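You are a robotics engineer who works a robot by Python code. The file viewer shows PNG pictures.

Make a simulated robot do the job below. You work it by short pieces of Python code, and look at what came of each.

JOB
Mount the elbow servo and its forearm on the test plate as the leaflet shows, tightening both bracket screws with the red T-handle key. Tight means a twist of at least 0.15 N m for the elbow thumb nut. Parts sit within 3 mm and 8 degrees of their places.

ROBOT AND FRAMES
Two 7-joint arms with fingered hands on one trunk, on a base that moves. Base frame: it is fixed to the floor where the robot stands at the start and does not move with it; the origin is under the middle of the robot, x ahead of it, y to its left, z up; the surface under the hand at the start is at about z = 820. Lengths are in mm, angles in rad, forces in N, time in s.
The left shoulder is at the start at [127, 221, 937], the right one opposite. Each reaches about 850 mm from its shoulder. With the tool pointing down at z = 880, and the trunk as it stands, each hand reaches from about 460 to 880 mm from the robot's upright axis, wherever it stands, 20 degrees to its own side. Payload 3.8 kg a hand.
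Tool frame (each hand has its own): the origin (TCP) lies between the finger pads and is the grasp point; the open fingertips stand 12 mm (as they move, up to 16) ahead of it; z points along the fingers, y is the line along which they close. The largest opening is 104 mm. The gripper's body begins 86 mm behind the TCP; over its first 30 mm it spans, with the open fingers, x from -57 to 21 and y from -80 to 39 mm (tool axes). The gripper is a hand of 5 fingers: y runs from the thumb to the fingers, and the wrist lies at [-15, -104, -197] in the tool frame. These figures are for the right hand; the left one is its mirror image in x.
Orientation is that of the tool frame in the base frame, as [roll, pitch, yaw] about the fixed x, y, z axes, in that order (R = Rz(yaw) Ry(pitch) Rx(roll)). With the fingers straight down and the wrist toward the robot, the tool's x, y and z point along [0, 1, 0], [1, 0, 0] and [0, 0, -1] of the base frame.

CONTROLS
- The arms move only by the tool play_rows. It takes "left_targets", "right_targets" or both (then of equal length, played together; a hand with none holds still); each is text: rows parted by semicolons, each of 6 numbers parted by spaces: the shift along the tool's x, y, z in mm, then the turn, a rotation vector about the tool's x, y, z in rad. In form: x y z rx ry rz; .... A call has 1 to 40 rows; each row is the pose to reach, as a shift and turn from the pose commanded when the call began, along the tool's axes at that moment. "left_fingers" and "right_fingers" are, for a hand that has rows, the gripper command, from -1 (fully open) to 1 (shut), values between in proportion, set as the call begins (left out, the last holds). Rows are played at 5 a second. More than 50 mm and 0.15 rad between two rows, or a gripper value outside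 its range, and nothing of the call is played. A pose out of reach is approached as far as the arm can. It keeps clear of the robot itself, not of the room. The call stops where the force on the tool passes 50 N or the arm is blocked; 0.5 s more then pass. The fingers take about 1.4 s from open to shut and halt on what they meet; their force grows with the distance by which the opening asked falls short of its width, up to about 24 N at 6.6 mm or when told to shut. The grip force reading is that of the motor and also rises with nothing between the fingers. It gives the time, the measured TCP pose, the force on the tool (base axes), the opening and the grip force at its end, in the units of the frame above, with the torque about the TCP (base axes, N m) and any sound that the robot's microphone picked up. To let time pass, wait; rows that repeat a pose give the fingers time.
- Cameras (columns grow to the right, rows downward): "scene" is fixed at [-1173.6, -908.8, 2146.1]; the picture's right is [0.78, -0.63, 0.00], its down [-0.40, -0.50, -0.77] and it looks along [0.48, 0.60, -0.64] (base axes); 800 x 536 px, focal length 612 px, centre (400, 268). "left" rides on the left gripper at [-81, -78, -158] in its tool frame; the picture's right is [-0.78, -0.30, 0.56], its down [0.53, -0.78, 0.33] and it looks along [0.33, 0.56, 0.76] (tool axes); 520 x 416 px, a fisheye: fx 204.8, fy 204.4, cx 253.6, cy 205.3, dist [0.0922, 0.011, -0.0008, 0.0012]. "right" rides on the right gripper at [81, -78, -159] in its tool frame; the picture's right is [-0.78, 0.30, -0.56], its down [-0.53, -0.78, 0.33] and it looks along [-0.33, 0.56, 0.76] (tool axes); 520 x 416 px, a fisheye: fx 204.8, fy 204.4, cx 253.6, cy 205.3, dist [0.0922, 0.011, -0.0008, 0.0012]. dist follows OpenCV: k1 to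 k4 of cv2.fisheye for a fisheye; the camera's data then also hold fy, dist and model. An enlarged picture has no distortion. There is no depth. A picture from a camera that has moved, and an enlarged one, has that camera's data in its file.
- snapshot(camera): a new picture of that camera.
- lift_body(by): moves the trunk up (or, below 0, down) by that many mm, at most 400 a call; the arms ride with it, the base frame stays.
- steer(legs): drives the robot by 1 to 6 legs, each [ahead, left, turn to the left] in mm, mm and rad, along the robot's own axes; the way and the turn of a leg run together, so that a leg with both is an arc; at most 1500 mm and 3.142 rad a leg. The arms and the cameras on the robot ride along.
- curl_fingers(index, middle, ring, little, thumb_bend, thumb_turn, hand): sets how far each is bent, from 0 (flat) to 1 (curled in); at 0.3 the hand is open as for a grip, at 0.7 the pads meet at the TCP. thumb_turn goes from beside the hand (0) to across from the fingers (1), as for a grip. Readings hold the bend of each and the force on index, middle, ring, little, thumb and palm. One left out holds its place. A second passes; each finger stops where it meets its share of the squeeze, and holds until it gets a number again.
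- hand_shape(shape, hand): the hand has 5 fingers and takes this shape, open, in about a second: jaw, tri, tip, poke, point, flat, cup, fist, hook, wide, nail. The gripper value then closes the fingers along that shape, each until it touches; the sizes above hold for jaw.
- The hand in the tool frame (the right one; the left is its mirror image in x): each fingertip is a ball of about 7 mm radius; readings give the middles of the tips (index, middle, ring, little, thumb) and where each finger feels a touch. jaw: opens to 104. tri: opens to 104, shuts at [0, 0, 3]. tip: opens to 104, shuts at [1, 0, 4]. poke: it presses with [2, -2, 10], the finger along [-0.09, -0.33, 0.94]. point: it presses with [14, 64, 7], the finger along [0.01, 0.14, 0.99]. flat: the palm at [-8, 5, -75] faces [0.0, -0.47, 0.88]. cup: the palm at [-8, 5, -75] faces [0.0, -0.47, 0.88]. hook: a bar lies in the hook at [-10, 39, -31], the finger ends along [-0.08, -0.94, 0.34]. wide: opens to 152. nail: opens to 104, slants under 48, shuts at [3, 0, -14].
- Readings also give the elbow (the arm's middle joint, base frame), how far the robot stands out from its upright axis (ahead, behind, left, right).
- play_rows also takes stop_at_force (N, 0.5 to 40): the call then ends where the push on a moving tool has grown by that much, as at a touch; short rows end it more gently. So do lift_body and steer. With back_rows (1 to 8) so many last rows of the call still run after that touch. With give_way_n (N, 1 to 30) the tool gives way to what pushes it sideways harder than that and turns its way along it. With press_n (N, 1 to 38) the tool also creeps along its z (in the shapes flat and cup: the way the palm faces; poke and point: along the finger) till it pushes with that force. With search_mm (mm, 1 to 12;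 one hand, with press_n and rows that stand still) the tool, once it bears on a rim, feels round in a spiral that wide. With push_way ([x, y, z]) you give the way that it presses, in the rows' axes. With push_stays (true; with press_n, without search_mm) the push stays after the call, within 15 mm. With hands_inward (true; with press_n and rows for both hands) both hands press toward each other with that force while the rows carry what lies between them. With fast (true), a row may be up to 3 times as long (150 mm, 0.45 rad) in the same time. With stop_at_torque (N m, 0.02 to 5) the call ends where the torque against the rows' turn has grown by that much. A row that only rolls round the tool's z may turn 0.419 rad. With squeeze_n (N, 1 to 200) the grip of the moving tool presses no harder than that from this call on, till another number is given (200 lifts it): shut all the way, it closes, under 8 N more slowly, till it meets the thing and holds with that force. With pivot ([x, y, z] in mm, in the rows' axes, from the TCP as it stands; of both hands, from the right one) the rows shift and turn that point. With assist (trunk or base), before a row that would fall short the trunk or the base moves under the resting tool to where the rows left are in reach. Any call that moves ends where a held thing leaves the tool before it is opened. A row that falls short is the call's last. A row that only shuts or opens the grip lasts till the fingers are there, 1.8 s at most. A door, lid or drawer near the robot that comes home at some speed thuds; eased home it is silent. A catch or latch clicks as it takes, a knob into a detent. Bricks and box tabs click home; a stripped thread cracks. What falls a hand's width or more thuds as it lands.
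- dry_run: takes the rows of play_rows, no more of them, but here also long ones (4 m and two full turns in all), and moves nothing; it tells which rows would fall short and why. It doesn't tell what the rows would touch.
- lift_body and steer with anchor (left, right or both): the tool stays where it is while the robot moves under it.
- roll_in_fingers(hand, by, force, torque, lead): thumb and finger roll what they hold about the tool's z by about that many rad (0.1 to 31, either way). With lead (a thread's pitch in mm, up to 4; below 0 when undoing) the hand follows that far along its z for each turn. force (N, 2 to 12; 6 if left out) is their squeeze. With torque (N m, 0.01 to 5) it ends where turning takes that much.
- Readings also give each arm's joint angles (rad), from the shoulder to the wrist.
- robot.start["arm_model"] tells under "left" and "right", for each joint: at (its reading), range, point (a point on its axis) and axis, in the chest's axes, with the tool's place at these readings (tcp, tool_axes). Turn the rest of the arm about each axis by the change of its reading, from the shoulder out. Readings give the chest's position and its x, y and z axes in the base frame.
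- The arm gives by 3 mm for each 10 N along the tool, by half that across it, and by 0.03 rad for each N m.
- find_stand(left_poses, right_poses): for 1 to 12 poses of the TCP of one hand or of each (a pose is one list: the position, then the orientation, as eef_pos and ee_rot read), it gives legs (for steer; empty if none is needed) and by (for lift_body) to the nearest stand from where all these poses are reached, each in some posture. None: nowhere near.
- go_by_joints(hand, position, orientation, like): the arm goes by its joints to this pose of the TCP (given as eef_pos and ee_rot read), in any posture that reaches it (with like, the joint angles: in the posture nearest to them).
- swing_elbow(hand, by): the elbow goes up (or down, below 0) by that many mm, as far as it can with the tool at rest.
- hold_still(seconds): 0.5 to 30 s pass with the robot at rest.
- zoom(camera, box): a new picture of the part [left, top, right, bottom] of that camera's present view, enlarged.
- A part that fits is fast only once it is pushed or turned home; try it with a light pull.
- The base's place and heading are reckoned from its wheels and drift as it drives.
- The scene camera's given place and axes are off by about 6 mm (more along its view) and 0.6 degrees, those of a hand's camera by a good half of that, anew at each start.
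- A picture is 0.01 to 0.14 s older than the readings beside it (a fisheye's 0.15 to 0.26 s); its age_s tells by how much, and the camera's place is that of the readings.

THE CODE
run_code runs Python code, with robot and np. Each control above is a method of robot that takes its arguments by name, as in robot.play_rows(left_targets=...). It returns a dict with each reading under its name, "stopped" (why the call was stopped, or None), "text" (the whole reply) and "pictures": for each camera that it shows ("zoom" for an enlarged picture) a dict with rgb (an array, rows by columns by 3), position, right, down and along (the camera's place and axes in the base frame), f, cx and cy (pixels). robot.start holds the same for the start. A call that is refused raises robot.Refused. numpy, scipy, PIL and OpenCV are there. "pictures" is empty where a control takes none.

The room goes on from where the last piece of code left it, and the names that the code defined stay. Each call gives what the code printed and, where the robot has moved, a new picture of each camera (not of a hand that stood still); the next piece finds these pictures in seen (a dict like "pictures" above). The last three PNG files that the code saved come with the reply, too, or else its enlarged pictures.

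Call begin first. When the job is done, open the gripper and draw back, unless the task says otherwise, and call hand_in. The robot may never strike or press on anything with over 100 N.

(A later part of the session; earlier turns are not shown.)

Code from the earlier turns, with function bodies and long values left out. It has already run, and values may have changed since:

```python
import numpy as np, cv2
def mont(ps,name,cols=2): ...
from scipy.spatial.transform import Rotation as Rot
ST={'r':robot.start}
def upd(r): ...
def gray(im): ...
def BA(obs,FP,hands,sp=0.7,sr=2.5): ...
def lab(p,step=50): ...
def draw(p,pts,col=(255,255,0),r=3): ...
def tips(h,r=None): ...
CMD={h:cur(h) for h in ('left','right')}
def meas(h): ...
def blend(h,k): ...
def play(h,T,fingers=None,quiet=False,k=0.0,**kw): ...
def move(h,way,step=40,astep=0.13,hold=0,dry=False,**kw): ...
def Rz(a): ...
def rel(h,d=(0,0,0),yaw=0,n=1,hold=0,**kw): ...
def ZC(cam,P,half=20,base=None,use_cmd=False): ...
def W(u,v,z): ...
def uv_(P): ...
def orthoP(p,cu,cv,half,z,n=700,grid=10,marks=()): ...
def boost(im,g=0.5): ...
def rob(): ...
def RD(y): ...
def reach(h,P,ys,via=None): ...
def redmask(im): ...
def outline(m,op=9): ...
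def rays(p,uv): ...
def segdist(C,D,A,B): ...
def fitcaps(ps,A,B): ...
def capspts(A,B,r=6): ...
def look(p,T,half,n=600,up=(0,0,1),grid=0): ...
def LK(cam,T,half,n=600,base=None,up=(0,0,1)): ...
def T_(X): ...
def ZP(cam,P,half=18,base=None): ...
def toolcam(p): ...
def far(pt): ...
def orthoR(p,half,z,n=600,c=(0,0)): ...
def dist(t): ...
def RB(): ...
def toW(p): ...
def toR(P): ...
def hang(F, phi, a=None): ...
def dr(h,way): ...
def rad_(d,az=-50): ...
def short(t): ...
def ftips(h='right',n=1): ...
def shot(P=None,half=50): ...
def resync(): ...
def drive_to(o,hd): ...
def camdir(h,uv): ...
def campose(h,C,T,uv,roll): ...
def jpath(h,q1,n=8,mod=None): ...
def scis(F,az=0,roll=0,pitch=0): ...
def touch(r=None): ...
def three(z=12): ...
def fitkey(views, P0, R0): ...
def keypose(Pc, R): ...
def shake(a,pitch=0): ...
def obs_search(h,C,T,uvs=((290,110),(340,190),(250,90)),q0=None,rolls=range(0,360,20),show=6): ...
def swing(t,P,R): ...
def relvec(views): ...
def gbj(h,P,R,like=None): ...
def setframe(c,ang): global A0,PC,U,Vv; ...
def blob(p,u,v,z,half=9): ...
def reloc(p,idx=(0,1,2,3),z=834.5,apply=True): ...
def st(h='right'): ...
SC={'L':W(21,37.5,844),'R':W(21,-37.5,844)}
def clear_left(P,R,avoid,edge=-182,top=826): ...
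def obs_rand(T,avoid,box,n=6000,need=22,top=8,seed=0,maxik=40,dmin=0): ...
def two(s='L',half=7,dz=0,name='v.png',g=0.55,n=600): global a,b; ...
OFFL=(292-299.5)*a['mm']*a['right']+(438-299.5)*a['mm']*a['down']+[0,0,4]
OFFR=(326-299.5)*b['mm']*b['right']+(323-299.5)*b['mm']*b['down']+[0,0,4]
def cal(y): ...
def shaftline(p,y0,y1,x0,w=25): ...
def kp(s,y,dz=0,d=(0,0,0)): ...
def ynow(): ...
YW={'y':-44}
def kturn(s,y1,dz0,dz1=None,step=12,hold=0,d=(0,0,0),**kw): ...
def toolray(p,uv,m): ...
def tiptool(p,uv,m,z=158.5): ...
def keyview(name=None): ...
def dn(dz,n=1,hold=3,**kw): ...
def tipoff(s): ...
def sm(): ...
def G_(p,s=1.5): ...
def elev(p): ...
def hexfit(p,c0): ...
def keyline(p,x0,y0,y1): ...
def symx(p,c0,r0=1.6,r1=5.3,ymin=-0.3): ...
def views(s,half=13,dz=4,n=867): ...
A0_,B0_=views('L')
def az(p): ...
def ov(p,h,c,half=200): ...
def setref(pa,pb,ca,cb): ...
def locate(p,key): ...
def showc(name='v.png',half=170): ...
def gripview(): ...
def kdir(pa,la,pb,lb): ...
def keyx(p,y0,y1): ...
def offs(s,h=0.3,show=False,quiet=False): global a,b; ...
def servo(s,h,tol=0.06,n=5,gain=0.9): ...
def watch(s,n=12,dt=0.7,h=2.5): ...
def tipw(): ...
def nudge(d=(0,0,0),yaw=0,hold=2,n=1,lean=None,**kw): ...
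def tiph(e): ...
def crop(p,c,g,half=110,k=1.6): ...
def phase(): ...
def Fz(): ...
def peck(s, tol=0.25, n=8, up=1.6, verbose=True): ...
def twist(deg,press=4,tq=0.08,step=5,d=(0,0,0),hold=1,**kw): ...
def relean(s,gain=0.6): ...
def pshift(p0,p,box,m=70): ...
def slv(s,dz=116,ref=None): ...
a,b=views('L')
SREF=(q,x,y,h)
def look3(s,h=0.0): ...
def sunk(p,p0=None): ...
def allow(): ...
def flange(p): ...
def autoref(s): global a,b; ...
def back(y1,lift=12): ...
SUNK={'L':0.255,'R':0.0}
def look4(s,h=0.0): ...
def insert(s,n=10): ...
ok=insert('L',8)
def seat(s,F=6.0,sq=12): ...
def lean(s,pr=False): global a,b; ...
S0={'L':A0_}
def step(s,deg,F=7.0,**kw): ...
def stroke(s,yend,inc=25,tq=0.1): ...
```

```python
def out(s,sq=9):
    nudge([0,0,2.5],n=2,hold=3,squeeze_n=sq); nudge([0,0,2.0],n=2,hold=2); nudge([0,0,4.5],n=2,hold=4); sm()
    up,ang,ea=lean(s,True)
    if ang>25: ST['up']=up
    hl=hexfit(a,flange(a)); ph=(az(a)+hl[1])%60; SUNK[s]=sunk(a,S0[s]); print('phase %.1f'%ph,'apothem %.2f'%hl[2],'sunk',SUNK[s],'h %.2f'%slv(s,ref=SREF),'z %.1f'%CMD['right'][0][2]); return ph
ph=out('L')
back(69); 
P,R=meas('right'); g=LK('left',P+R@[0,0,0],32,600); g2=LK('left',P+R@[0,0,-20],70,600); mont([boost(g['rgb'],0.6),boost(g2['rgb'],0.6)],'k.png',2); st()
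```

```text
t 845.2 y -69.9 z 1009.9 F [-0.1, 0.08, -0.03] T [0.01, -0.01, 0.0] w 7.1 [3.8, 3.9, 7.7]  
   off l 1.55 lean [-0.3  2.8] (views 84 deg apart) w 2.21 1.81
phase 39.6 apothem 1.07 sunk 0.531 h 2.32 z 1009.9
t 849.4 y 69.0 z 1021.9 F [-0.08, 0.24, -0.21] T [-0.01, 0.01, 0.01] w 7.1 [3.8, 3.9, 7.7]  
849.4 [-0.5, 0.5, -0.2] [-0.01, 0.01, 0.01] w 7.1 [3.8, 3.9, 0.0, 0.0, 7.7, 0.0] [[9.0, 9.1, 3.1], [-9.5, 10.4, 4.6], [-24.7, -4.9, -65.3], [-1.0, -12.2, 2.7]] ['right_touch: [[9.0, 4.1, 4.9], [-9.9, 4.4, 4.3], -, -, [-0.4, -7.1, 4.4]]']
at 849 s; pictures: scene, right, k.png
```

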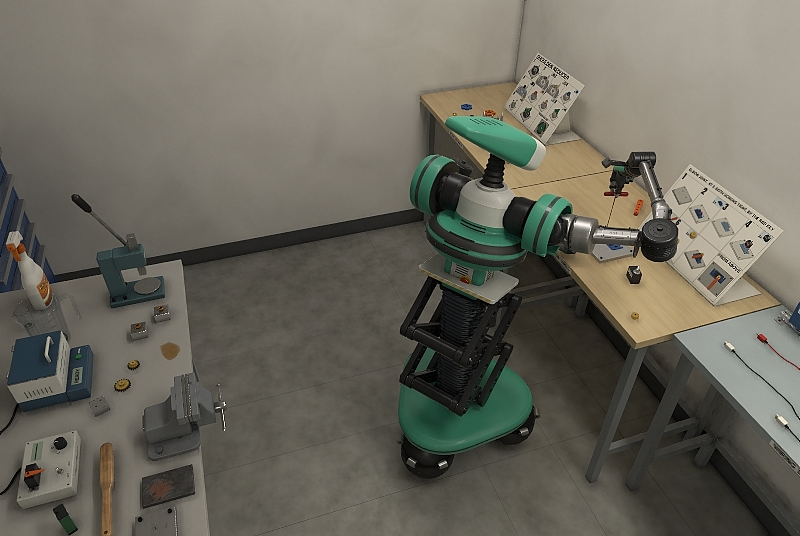

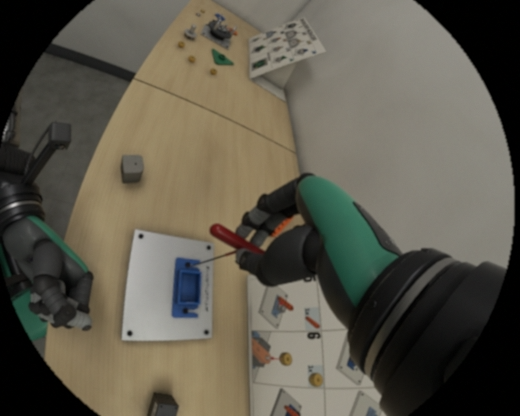

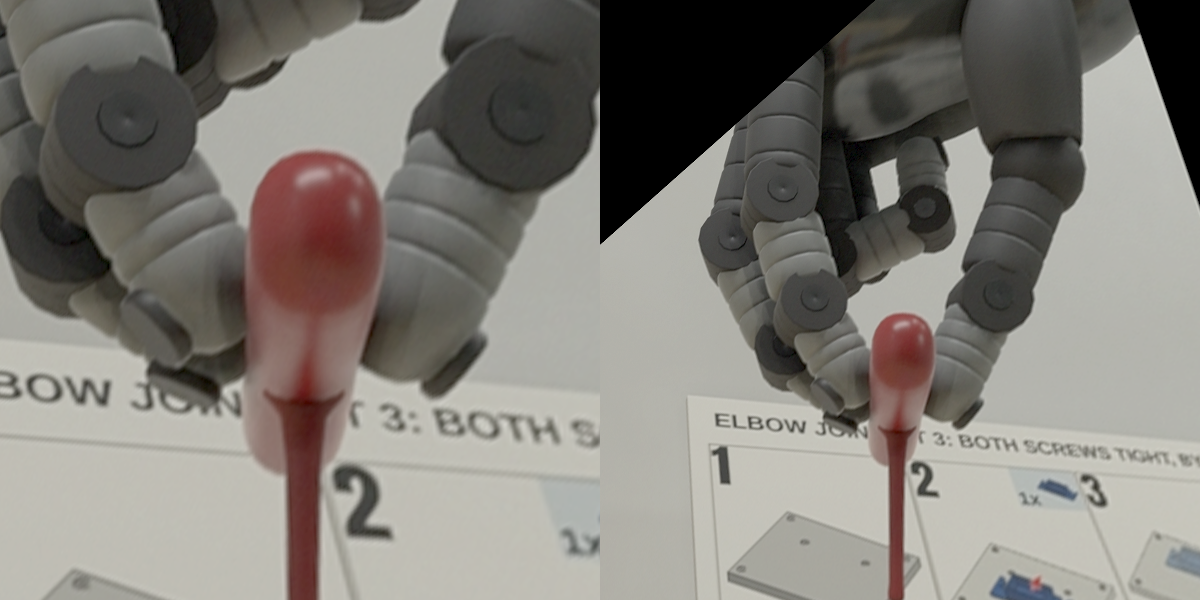

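```python
def cycle(s,y1,lift=0,yend=-70):
    back(y1,lift); ph=autoref(s)
    hh=slv(s,dz=128,ref=None)
    la=keyline(a,keyx(a,20,100),10,110); lb=keyline(b,keyx(b,100,300),20,300); ca,cb=ST['c']
    ea=(np.polyval(la[0],60)-ca[0])*a['mm']; eb=(np.polyval(lb[0],cb[1]-150)-cb[0])*b['mm']
    e=np.r_[np.linalg.solve(np.array([a['right'][:2],b['right'][:2]]),[ea,eb]),0]; print('first offset',e.round(1))
    if np.linalg.norm(e)>9: return 'far'
    nudge(-e,hold=0); nudge([0,0,-9.5],n=2,hold=4,squeeze_n=8.2)
    if not insert(s,10): return 'no entry'
    seat(s,F=6.5); return stroke(s,yend)
print(cycle('L',153),allow()); showc()
```

```text
t 852.4 y 153.0 z 1021.9 F [-0.07, -0.45, -0.09] T [0.01, 0.01, -0.02] w 7.1 [3.6, 3.7, 7.3]  
[420.   590.89] [489.   556.52]
socket phase 39.0 36.7 apothem -16.68 -15.3 [420.82 593.78] [486.51 554.17] 486.509634937886
first offset [ 1.  -4.1  0. ]
0 t 859.5 hover [0.28 0.24] land [0.59 0.26] h -0.24 z 1007.7 F 0.33 lean [ 2.5 -0.4] w 6.6 7.2
1 t 863.1 hover [ 0.11 -0.  ] land [-0.95 -0.24] h -0.21 z 1007.4 F 0.08 lean [ 2.7 -0.5] w 6.6 7.1
2 t 866.5 hover [ 0.24 -0.23] land [-0.81 -0.13] h -0.06 z 1007.4 F -0.1 lean [ 2.7 -0.4] w 6.6 6.9
3 t 872.7 hover [-0.25 -0.01] land [-0.16  2.76] h -0.28 z 1007.2 F 0.78 lean [ 3.1 -1. ] w 7.4 7.4
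5 t 882.5 hover [-0.19 -0.09] land [-1.02 -5.88] h -1.16 z 1006.4 F -0.17 lean [2.8 2. ] w 7.1 7.1
6 t 889.2 hover [-0.13 -0.39] land [0.15 0.02] h -1.29 z 1006.6 F -0.04 lean [ 3.7 -0.1] w 6.7 6.9
t 893.8 y 153.0 z 1002.2 F [0.17, -0.25, 7.06] T [0.01, 0.0, -0.02] w 4.7 [5.0, 7.2, 12.2]  
   h -1.96
t 895.8 y 128 z 1002.2 F 6.14 Tz 0.0 w 5.0 [5.1, 7.7, 12.7] off -0.31 lean [ 1.8 -0.9] h -2.01 sunk 0.585  
t 897.9 y 103 z 1002.0 F 6.12 Tz 0.02 w 4.9 [5.2, 7.4, 12.7] off -0.26 lean [ 1.6 -1. ] h -2.08 sunk 0.588  
t 900.0 y 78 z 1001.8 F 6.07 Tz 0.02 w 5.0 [5.4, 7.2, 12.7] off -0.12 lean [ 1.4 -0.1] h -2.09 sunk 0.623  
t 902.1 y 53 z 1001.6 F 5.8 Tz -0.02 w 5.0 [5.2, 7.5, 12.7] off -0.14 lean [ 1.  -1.5] h -2.23 sunk 0.648  
t 904.2 y 28 z 1001.3 F 5.75 Tz -0.03 w 5.2 [4.9, 7.4, 12.4] off 0.00 lean [ 0.4 -0.4] h -2.10 sunk 0.651  
t 906.4 y 3 z 1000.9 F 6.54 Tz 0.01 w 5.6 [4.8, 8.0, 12.6] off -0.06 lean [-0.8 -1.1] h -2.26 sunk 0.693  
t 908.5 y -22 z 1000.8 F 8.09 Tz 0.04 w 5.7 [4.9, 8.2, 13.1] off 0.06 lean [-1.5  1. ] h -2.33 sunk 0.739  
t 910.6 y -47 z 1001.1 F 7.56 Tz -0.03 w 6.2 [5.4, 7.4, 13.3] off 0.18 lean [0.1 0.5] h -2.29 sunk 0.787  
t 912.5 y -70 z 1001.2 F 6.79 Tz 0.0 w 6.6 [5.1, 7.5, 13.0] off 0.19 lean [-1.2 -0. ] h -2.32 sunk 0.798  
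end ["right joints allow a turn about the tool's z of: [0.175, -4.712]"]
at 913 s; pictures: scene, right, v.png
```

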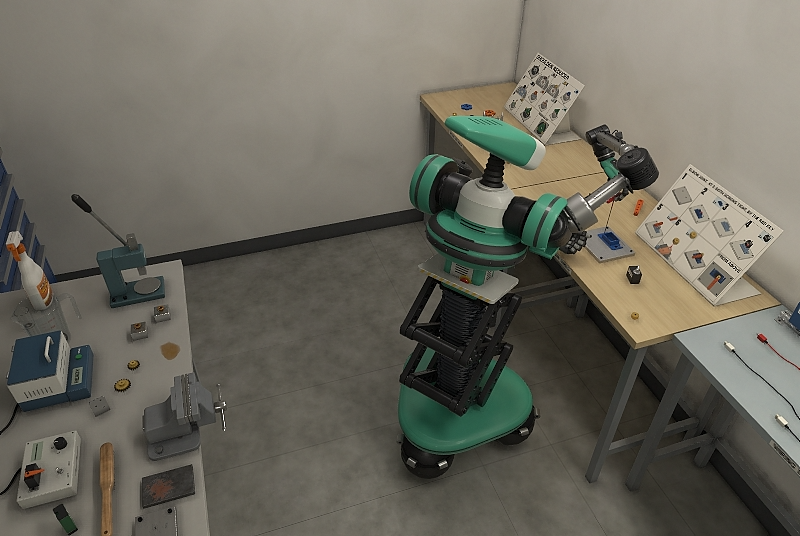

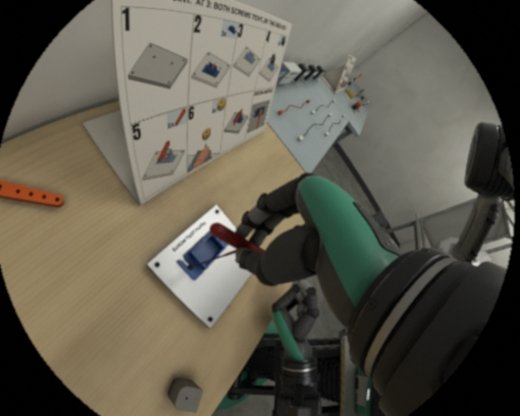

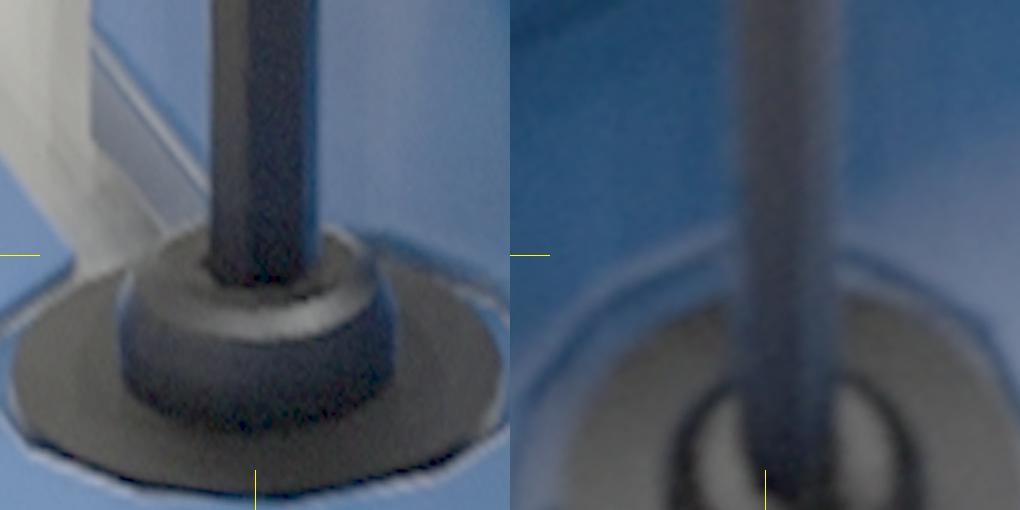

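```python
ph=out('L')
def gripcheck(name='k.png'):
    P,R=meas('right'); g=LK('left',P+R@[0,0,0],32,600); mont([boost(g['rgb'],0.6),gripview()],name,2); st()
back(69); gripcheck()
```

```text
t 915.9 y -70.0 z 1010.2 F [-0.04, -0.1, 0.52] T [-0.03, 0.01, 0.01] w 5.8 [3.7, 4.6, 8.4]  
   off l -0.06 lean [-3.4  2.4] (views 84 deg apart) w 2.19 1.91
phase 45.7 apothem 1.05 sunk 0.798 h 1.78 z 1010.2
t 920.3 y 69.0 z 1022.2 F [-0.12, -0.09, -0.07] T [0.03, 0.01, 0.0] w 6.0 [3.8, 4.4, 8.2]  
920.3 [0.4, -0.5, -1.3] [0.03, 0.01, 0.0] w 6.0 [3.8, 4.4, 0.0, 0.1, 8.2, 0.1] [[10.6, 9.6, 3.8], [-8.8, 8.9, 3.5], [-24.7, -4.9, -65.3], [0.3, -12.3, 2.7]] ['right_touch: [[10.2, 5.8, 3.7], [-9.2, 4.1, 4.9], -, -, [-0.7, -7.2, 4.2]]']
at 920 s; pictures: scene, right, k.png
```

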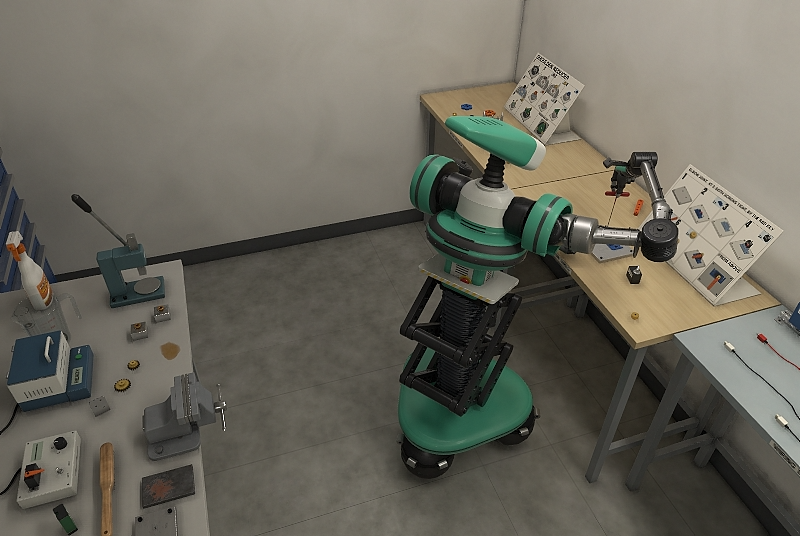

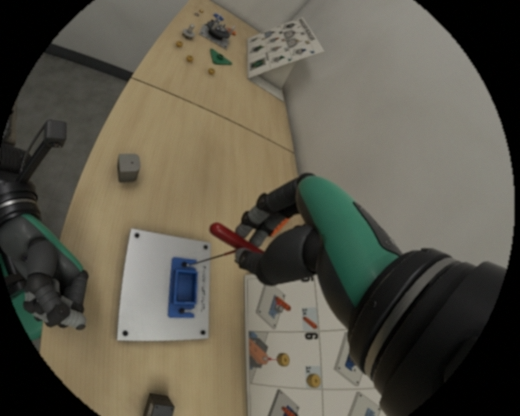

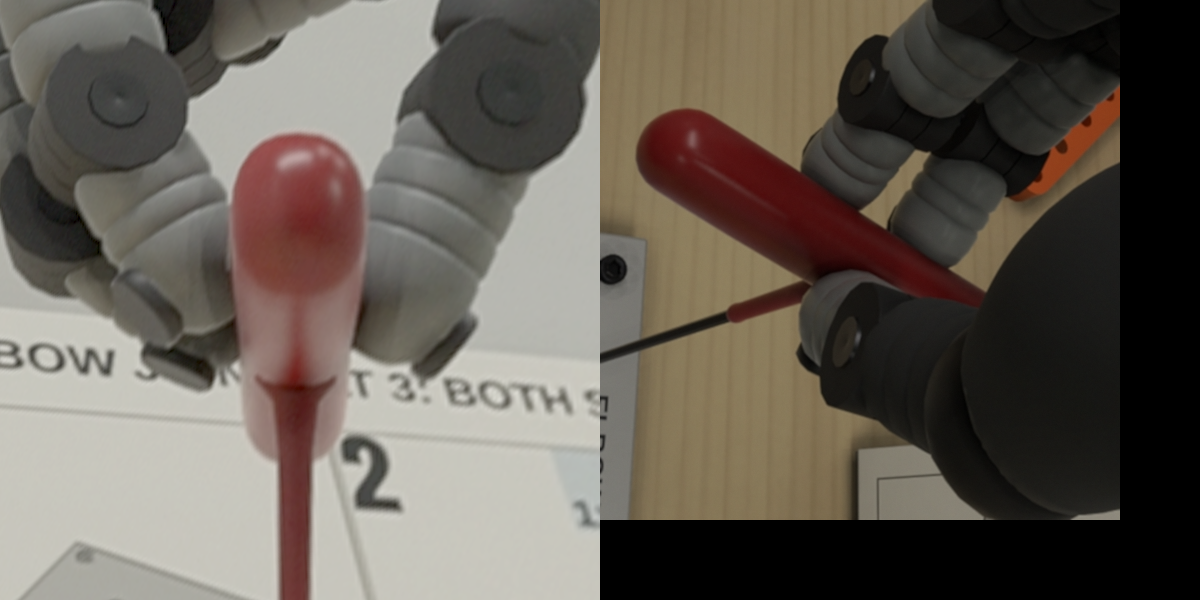

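```python
def stroke(s,yend,inc=25,tq=0.1,F=8.3):
    relean(s)
    while YW['y']>yend+1:
        r,ea=step(s,min(inc,YW['y']-yend),F=F,stop_at_torque=tq); ff=ST['r']['right_finger forces']
        if r.get('stopped'): return 'stopped'
        if abs(ea)>0.45: return 'off'
        if abs(ff[1]-ff[0])>5.5 or ST['r']['right_wrist_torque'][2]>0.1: return 'torque'
    return 'end'
def cycle(s,y1,lift=0,yend=-70,sq=8.0):
    back(y1,lift); ph=autoref(s)
    la=keyline(a,keyx(a,20,100),10,110); lb=keyline(b,keyx(b,100,300),20,300); ca,cb=ST['c']
    ea=(np.polyval(la[0],60)-ca[0])*a['mm']; eb=(np.polyval(lb[0],cb[1]-150)-cb[0])*b['mm']
    e=np.r_[np.linalg.solve(np.array([a['right'][:2],b['right'][:2]]),[ea,eb]),0]; print('first offset',e.round(1))
    if np.linalg.norm(e)>9: return 'far'
    nudge(-e,hold=0); nudge([0,0,-9.5],n=2,hold=4,squeeze_n=sq)
    if not insert(s,10): return 'no entry'
    seat(s,F=7.5); return stroke(s,yend)
print(cycle('L',159),allow()); showc()
```

```text
t 923.6 y 159.0 z 1022.2 F [-0.2, -0.28, 0.02] T [0.01, -0.01, -0.01] w 6.7 [3.3, 4.7, 8.2]  
[408.   562.06] [440.   591.77]
socket phase 46.1 46.6 apothem -15.61 -17.27 [409.2  567.66] [440.39 583.94] 440.3881852628946
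first offset [1.7 1.7 0. ]
0 t 929.7 hover [ 0.23 -0.18] land [-0.52 -3.02] h -0.25 z 1008.0 F -0.23 lean [ 2.5 -1.6] w 5.5 7.4
1 t 933.7 hover [-0.18 -0.23] land [-0.27  0.01] h -2.05 z 1006.4 F 0.21 lean [ 2.7 -1.3] w 5.5 7.6
t 940.1 y 159.0 z 1000.6 F [-0.24, -0.28, 8.13] T [0.01, 0.01, -0.02] w 6.7 [6.5, 6.7, 13.1]  
   h -2.29
t 942.2 y 134 z 1000.6 F 7.58 Tz 0.0 w 6.8 [5.5, 7.4, 12.9] off -0.22 lean [ 1.1 -0.4] h -2.30 sunk 0.818  
t 944.3 y 109 z 1000.4 F 8.34 Tz 0.01 w 5.5 [5.6, 6.8, 12.4] off -0.26 lean [ 0.3 -0.5] h -2.44 sunk 0.839  
t 946.4 y 84 z 1000.4 F 7.37 Tz 0.01 w 5.5 [6.1, 6.6, 12.7] off -0.06 lean [1.  0.4] h -2.44 sunk 0.873  
t 948.5 y 59 z 1000.2 F 7.59 Tz 0.02 w 5.5 [6.1, 6.7, 12.6] off -0.07 lean [ 0.4 -0.7] h -2.46 sunk 0.908  
t 950.6 y 34 z 1000.0 F 9.87 Tz 0.03 w 4.3 [5.9, 7.0, 12.6] off 0.08 lean [-0.  -0.3] h -2.49 sunk 0.925  
t 952.9 y 9 z 1000.4 F 6.83 Tz 0.02 w 5.6 [6.0, 6.1, 12.8] off 0.21 lean [0.7 0.7] h -2.46 sunk 0.99  
t 955.1 y -16 z 1000.0 F 8.75 Tz 0.0 w 6.4 [6.4, 6.5, 13.2] off 0.27 lean [ 1.6 -0.4] h -2.52 sunk 0.984  
t 957.2 y -41 z 1000.1 F 7.64 Tz 0.01 w 6.5 [6.5, 6.5, 13.2] off 0.43 lean [ 0.6 -0.9] h -2.53 sunk 1.045  
t 959.3 y -66 z 1000.0 F 8.81 Tz 0.04 w 6.5 [6.7, 6.3, 13.5] off -0.04 lean [-2.5 -2. ] h -2.70 sunk 1.051  
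t 960.4 y -70 z 1000.1 F 8.4 Tz 0.01 w 6.1 [5.7, 6.9, 12.8] off -0.16 lean [-2.  -0.5] h -2.69 sunk 1.054  
end ["right joints allow a turn about the tool's z of: [0.175, -4.712]"]
at 960 s; pictures: scene, right, v.png
```

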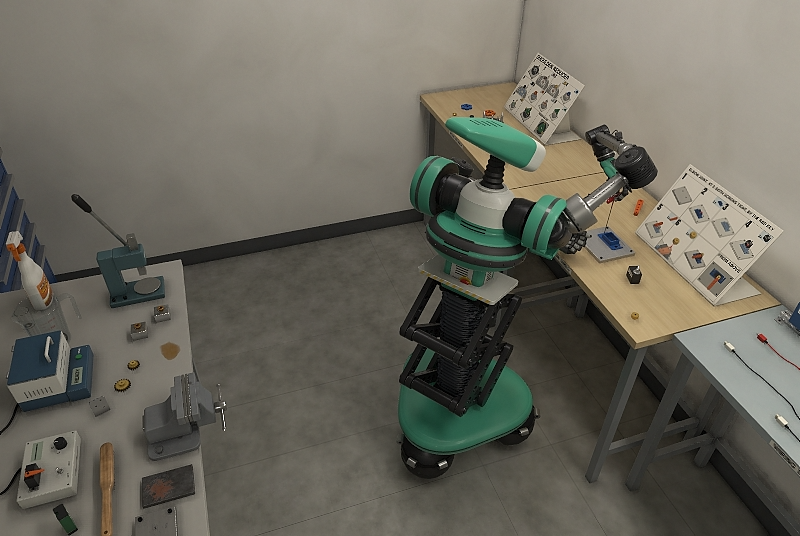

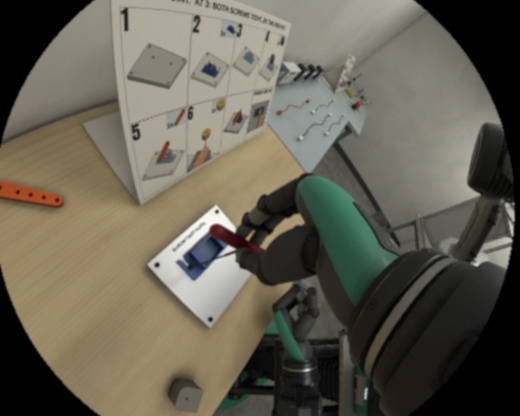

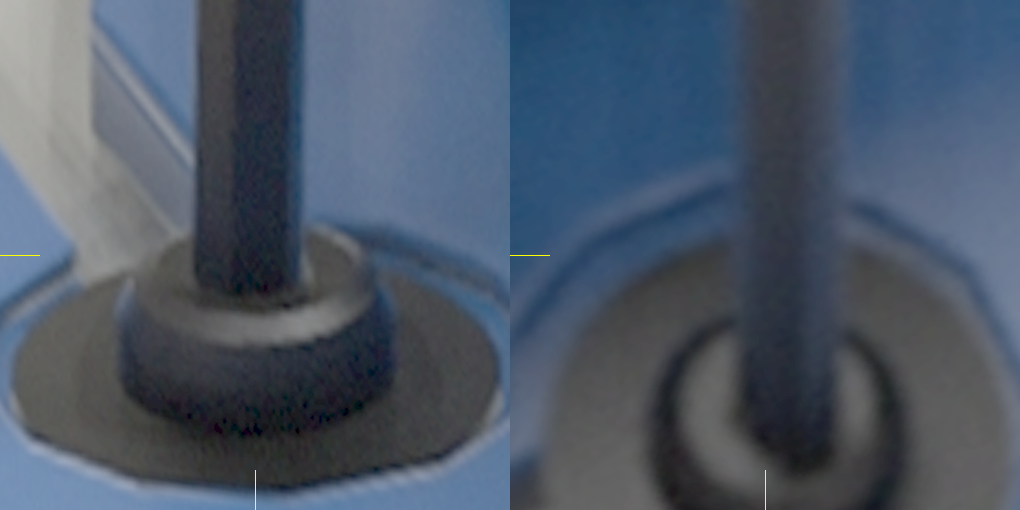

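```python
ph=out('L')
q=LK('left',SC['L']+OFFL+[0,0,-3],8,800); q2=LK('right',SC['L']+OFFR+[0,0,-3],10,800)
mont([boost(q['rgb'],0.5),boost(q2['rgb'],0.6)],'v.png')
```

```text
t 963.7 y -70.0 z 1009.1 F [0.01, 0.06, -0.05] T [0.0, 0.0, 0.02] w 5.5 [3.9, 4.1, 8.2]  
   off l 1.26 lean [-3.5  2.9] (views 84 deg apart) w 2.19 1.96
phase 37.9 apothem 1.22 sunk 1.057 h 1.24 z 1009.1
at 964 s; pictures: scene, right, v.png
```

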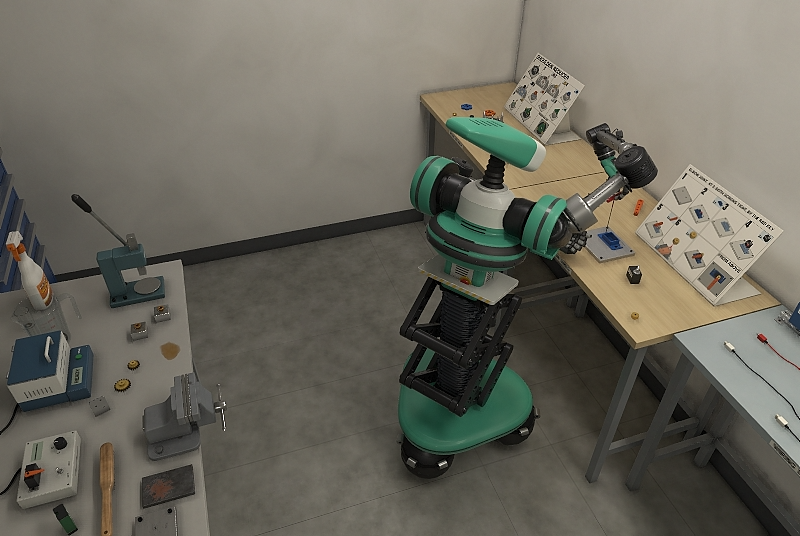

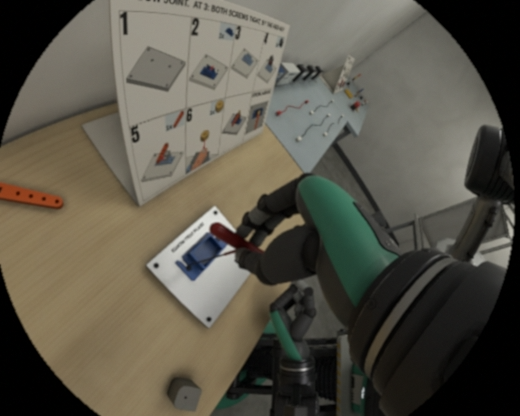

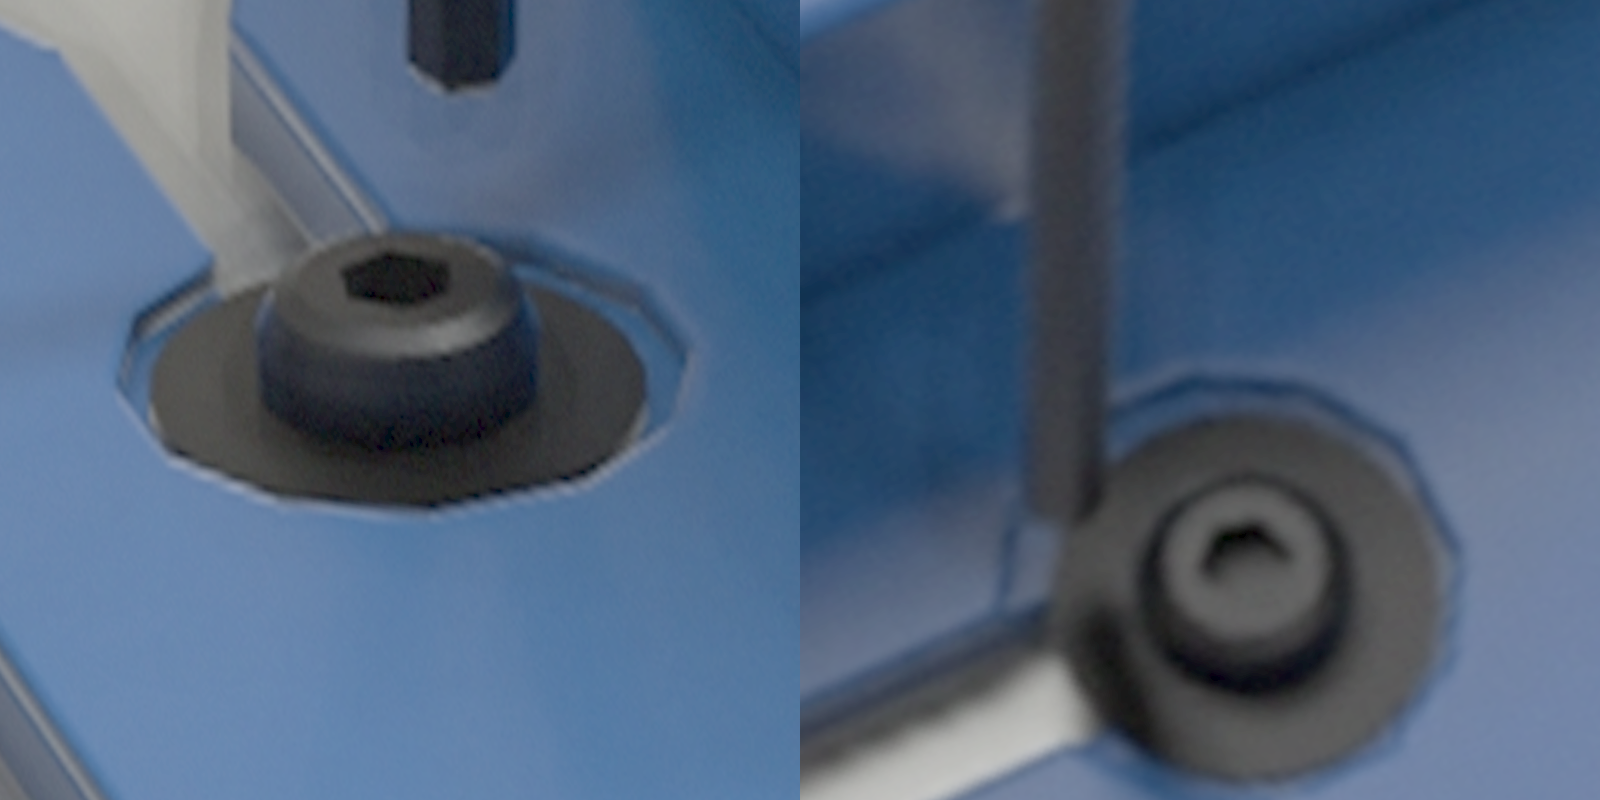

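```python
q=LK('left',W(8,30,840)+OFFL,26,900); q2=LK('left',W(5,-20,840)+OFFL,30,900)
mont([boost(q['rgb'],0.6),boost(q2['rgb'],0.6)],'v.png')
```

```text
at 964 s; pictures: v.png
```

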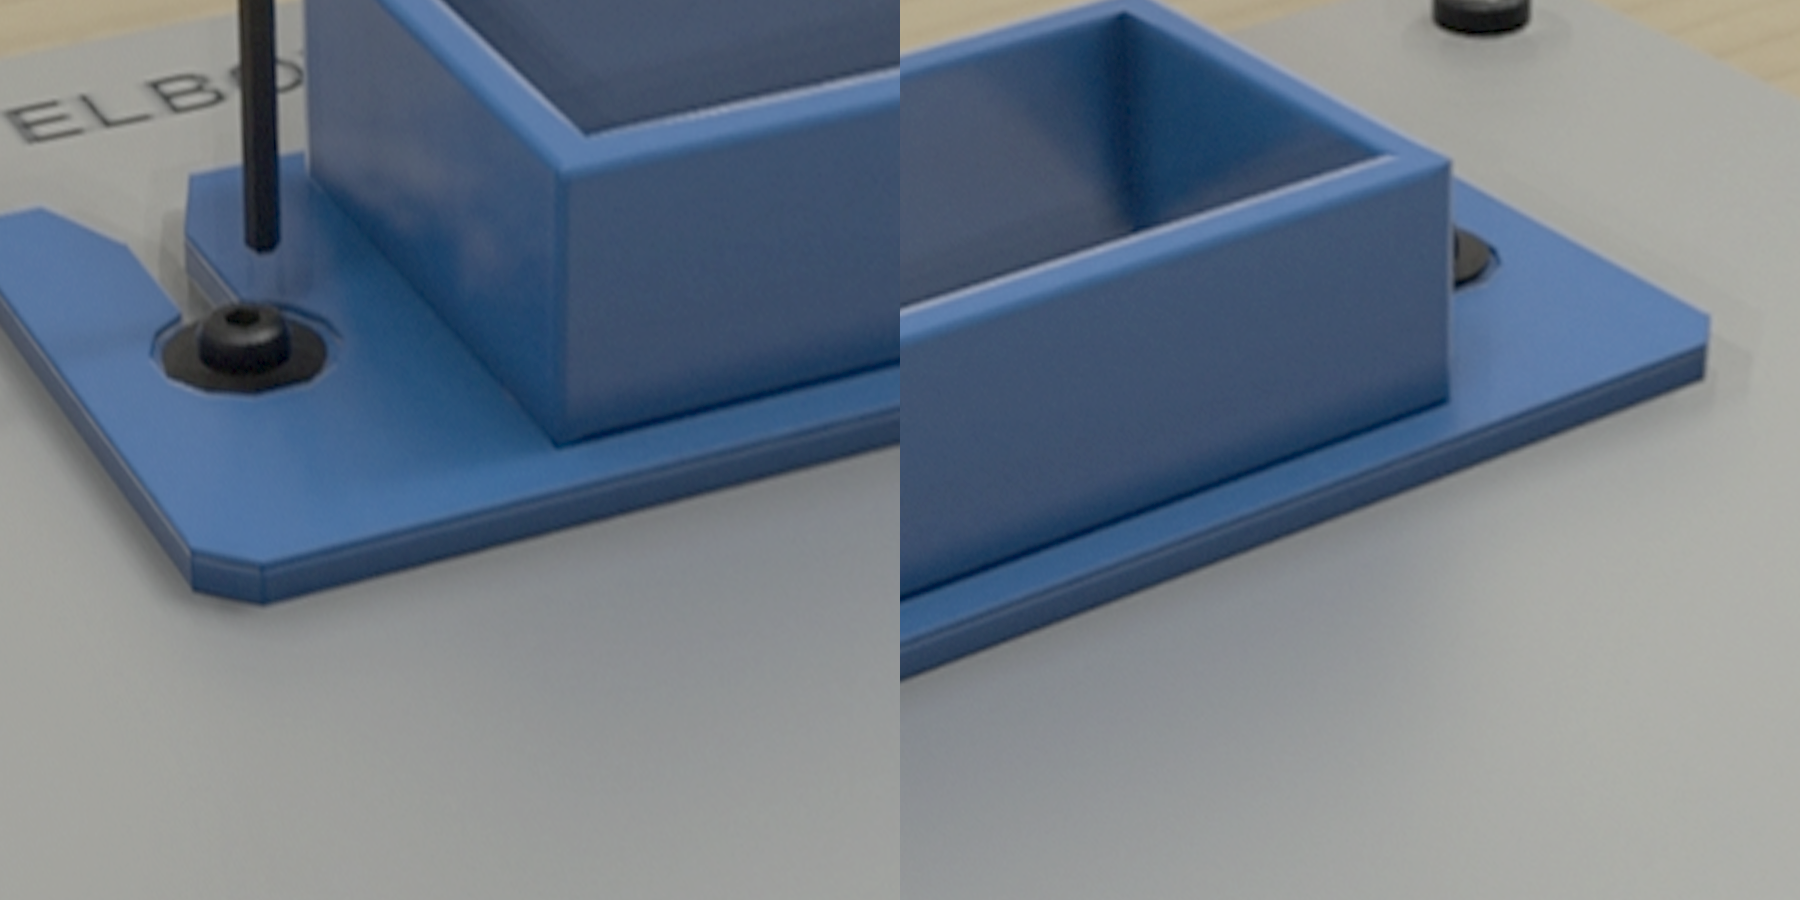

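```python
hl=hexfit(q:=LK('left',SC['L']+OFFL+[0,0,-3],8,533),(263,185)); ph=(az(q)+hl[1])%60; print(ph,hl[2])
y1=ph+113.4
while y1<130: y1+=60
print(cycle('L',y1,lift=12),allow()); showc()
```

```text
24.392130302009235 1.0427738331154643
t 970.1 y 137.8 z 1021.1 F [0.04, -0.17, -0.21] T [-0.05, 0.01, -0.06] w 5.4 [3.5, 4.3, 7.9]  
[442.   541.11] [439.  625.3]
socket phase 25.1 21.3 apothem -17.66 -14.89 [444.7  550.84] [433.86 625.71] 432.1088343564563
first offset [ 1.9 -6.4  0. ]
0 t 975.0 hover [-0.19  0.23] land [-0.24  0.65] h -0.52 z 1007.2 F -0.09 lean [ 7.4 -1.7] w 5.2 7.4
1 t 980.4 hover [ 0.35 -0.01] land [ 0.48 -0.02] h -0.76 z 1006.3 F 2.85 lean [ 3.3 -0.7] w 4.8 7.6
2 t 983.8 hover [-0.04 -0.03] land [ 0.18 -2.58] h -0.69 z 1006.9 F 0.11 lean [4.1 1.7] w 5.0 7.5
3 t 992.1 hover [-0.7   0.36] land [-0.84 -1.44] h 0.09 z 1007.7 F -0.19 lean [5.  0.8] w 6.7 7.3
4 t 997.0 hover [-0.04 -0.24] land [-0.35 -0.24] h -0.83 z 1006.1 F 2.87 lean [5.3 0.8] w 6.6 8.1
6 t 1007.0 hover [0.09 0.19] land [ 1.39 -1.26] h -0.43 z 1007.2 F -0.27 lean [ 6.8 -3.3] w 5.0 8.0
7 t 1009.1 hover [0.25 0.02] land [-0.46 -2.3 ] h -0.74 z 1007.0 F 1.1 lean [ 8.1 -1.4] w 5.0 8.1
8 t 1014.8 hover [ 0.15 -0.4 ] land [ 0.13 -0.34] h -0.68 z 1007.0 F 1.01 lean [ 7. -0.] w 5.6 8.0
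9 t 1021.3 hover [-0.41 -0.01] land [-1.   -0.09] h -0.83 z 1007.0 F 1.19 lean [3.  2.1] w 4.6 8.3
no entry ["right joints allow a turn about the tool's z of: [4.014, -1.222]"]
at 1021 s; pictures: scene, right, v.png
```

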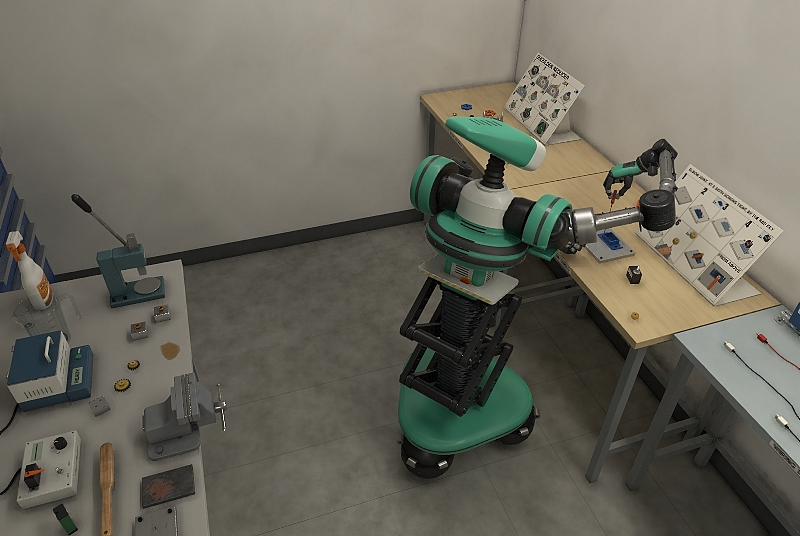

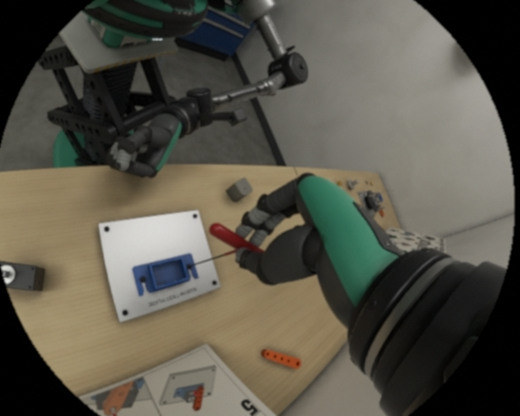

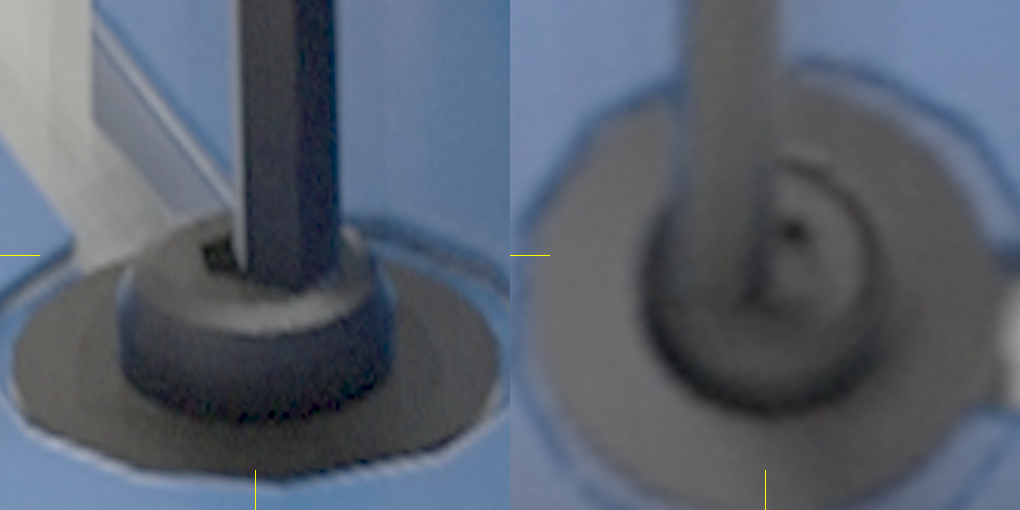

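```python
nudge(hold=6,squeeze_n=6.0); sm()
nudge([0,0,3],hold=3)
watch('L',10,0.8); st()
```

```text
t 1022.8 y 137.8 z 1007.0 F [0.03, -0.22, 1.38] T [0.03, 0.03, 0.04] w 5.6 [2.9, 3.6, 6.4]  
1024.5 [-0.28 -0.4 ] [2.7 2.2] 5.6 6.4 [2.7, 3.3, 6.0] [0.67, 0.68] 0.67 [0.3, -11.7, 2.6]
1025.3 [-0.28 -0.43] [2.7 2.4] 5.6 5.6 [2.7, 3.3, 6.1] [0.67, 0.68] 0.67 [0.3, -11.7, 2.6]
1026.1 [-0.61 -0.01] [3.2 2. ] 5.4 5.6 [2.4, 2.9, 5.3] [0.67, 0.68] 0.67 [0.3, -11.7, 2.6]
1026.9 [-1.26  2.04] [ 3.6 -0.5] 5.1 6.3 [2.4, 3.0, 5.3] [0.67, 0.68] 0.67 [0.3, -11.7, 2.6]
1027.7 [-1.25  2.04] [ 3.6 -0.5] 5.1 5.7 [2.4, 2.9, 5.3] [0.67, 0.68] 0.67 [0.3, -11.7, 2.6]
1028.5 [-1.26  2.02] [ 3.6 -0.5] 5.1 6.1 [2.3, 2.9, 5.3] [0.67, 0.68] 0.67 [0.3, -11.7, 2.6]
1029.3 [-1.25  2.03] [ 3.6 -0.4] 5.1 5.9 [2.3, 2.9, 5.2] [0.67, 0.68] 0.67 [0.3, -11.7, 2.6]
1030.1 [-1.26  2.04] [ 3.6 -0.4] 5.1 6.2 [2.4, 2.8, 5.3] [0.67, 0.68] 0.67 [0.3, -11.7, 2.6]
1030.9 [-1.25  2.04] [ 3.6 -0.4] 5.1 5.6 [2.4, 3.0, 5.2] [0.67, 0.68] 0.67 [0.3, -11.7, 2.6]
1031.7 [-1.26  2.04] [ 3.7 -0.4] 5.1 5.7 [2.5, 2.9, 5.4] [0.67, 0.68] 0.67 [0.3, -11.7, 2.6]
1031.7 [-0.5, 0.2, -1.3] [0.02, 0.0, -0.03] w 5.1 [2.5, 2.9, 0.0, 0.0, 5.4, 0.0] [[8.7, 9.8, 3.9], [-8.8, 8.9, 4.9], [-24.7, -4.9, -65.3], [0.3, -11.7, 2.6]] ['right_touch: [[9.1, 3.5, 4.4], [-8.8, 3.7, 5.3], -, -, [0.3, -7.3, 3.4]]']
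at 1032 s; pictures: scene, 3174_zoom.png, 3177_zoom.png, 3179_zoom.png
```

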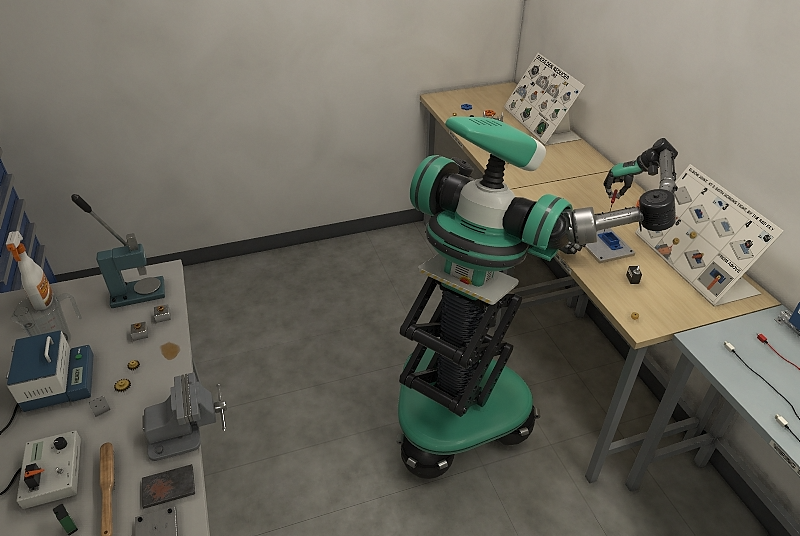

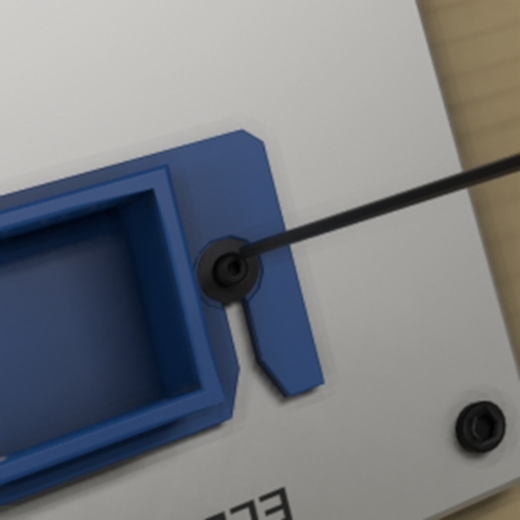

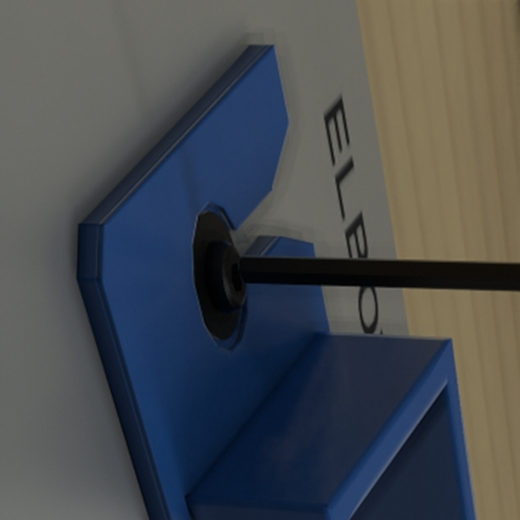

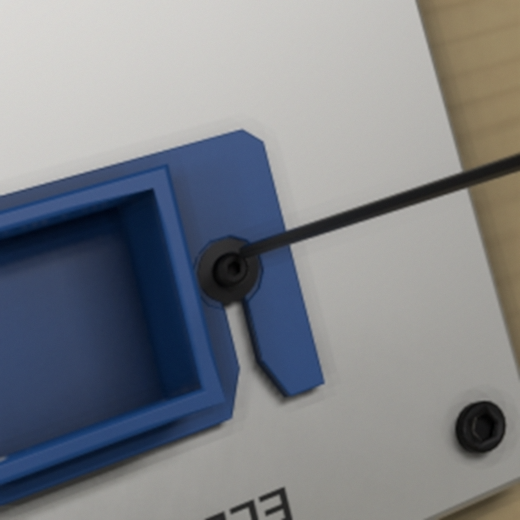

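```python
e=offs('L',2.5,quiet=True); nudge(-e,lean=(0,0),n=2,hold=4)
ok=insert('L',10); print(ok)
if ok: seat('L',F=7.5); print(stroke('L',-70),allow())
showc()
```

```text
0 t 1037.2 hover [-0.1  0. ] land [ 0.8  -1.72] h -0.26 z 1007.5 F -0.35 lean [-0.7  2.1] w 5.6 5.6
1 t 1041.8 hover [ 0.21 -0.24] land [-0.25  0.42] h -0.93 z 1006.9 F 2.51 lean [-1.3  2.5] w 4.8 6.6
2 t 1051.7 hover [ 0.35 -0.04] land [0.54 0.44] h -0.68 z 1006.7 F -0.39 lean [-3.3  4.9] w 6.7 5.2
3 t 1058.9 hover [ 0.18 -0.06] land [-0.84 -0.21] h -0.71 z 1007.6 F 0.31 lean [1.4 0.6] w 4.6 5.9
4 t 1067.1 hover [0.39 0.59] land [-3.51 -1.49] h -0.54 z 1007.4 F -0.16 lean [5.5 1.1] w 5.5 5.5
5 t 1075.3 hover [-0.37 -0.35] land [-0.66 -0.86] h -0.66 z 1007.5 F 0.2 lean [ 2.3 -2.9] w 6.2 5.7
6 t 1083.4 hover [ 0.25 -0.1 ] land [0.12 0.32] h -0.83 z 1006.2 F 1.6 lean [2.8 3.8] w 6.4 6.1
7 t 1091.7 hover [0.35 0.  ] land [0.43 0.49] h -0.76 z 1007.4 F -0.01 lean [1.  2.1] w 6.7 6.1
8 t 1100.6 hover [-0.13  0.04] land [-0.05  0.09] h -2.05 z 1006.7 F -0.19 lean [3.3 0.5] w 5.6 5.8
True
t 1107.0 y 137.8 z 1000.9 F [-0.35, -0.06, 8.41] T [-0.04, 0.03, -0.01] w 6.1 [7.0, 7.0, 13.9]  
   h -2.50
t 1109.1 y 113 z 1000.9 F 7.71 Tz 0.04 w 6.1 [6.5, 7.6, 14.0] off -0.20 lean [ 1.9 -0.4] h -2.61 sunk 1.083  
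t 1111.2 y 88 z 1004.4 F 8.23 Tz -0.01 w 6.1 [6.5, 7.5, 14.3] off -0.06 lean [ 2.  -0.2] h -2.57 sunk 1.085  
t 1113.3 y 63 z 1004.4 F 7.73 Tz 0.04 w 6.1 [6.2, 7.9, 14.3] off -0.07 lean [ 0.6 -1.5] h -2.61 sunk 1.08  
t 1115.4 y 38 z 1004.2 F 7.92 Tz -0.01 w 6.1 [6.5, 7.3, 14.2] off -0.12 lean [-0.5 -1. ] h -2.56 sunk 1.066  
t 1117.5 y 13 z 1004.1 F 7.46 Tz 0.04 w 6.1 [6.0, 7.9, 14.1] off 0.27 lean [0.2 0.7] h -2.54 sunk 1.082  
t 1119.6 y -12 z 1003.9 F 7.86 Tz 0.02 w 5.5 [6.0, 7.4, 14.1] off 0.17 lean [-0.6  0.2] h -2.69 sunk 1.063  
t 1121.7 y -37 z 1003.8 F 7.86 Tz 0.05 w 5.5 [5.8, 7.7, 14.1] off 0.14 lean [-0.1 -0.2] h -2.59 sunk 1.086  
t 1123.8 y -62 z 1003.7 F 9.03 Tz 0.01 w 5.6 [5.8, 8.0, 14.6] off 0.19 lean [-1.  -0.8] h -2.60 sunk 1.086  
t 1124.9 y -70 z 1003.9 F 8.5 Tz 0.01 w 5.6 [5.8, 7.7, 14.3] off 0.30 lean [-0.6  0. ] h -2.60 sunk 1.099  
end ["right joints allow a turn about the tool's z of: [0.0, -4.538]"]
at 1125 s; pictures: scene, right, v.png
```

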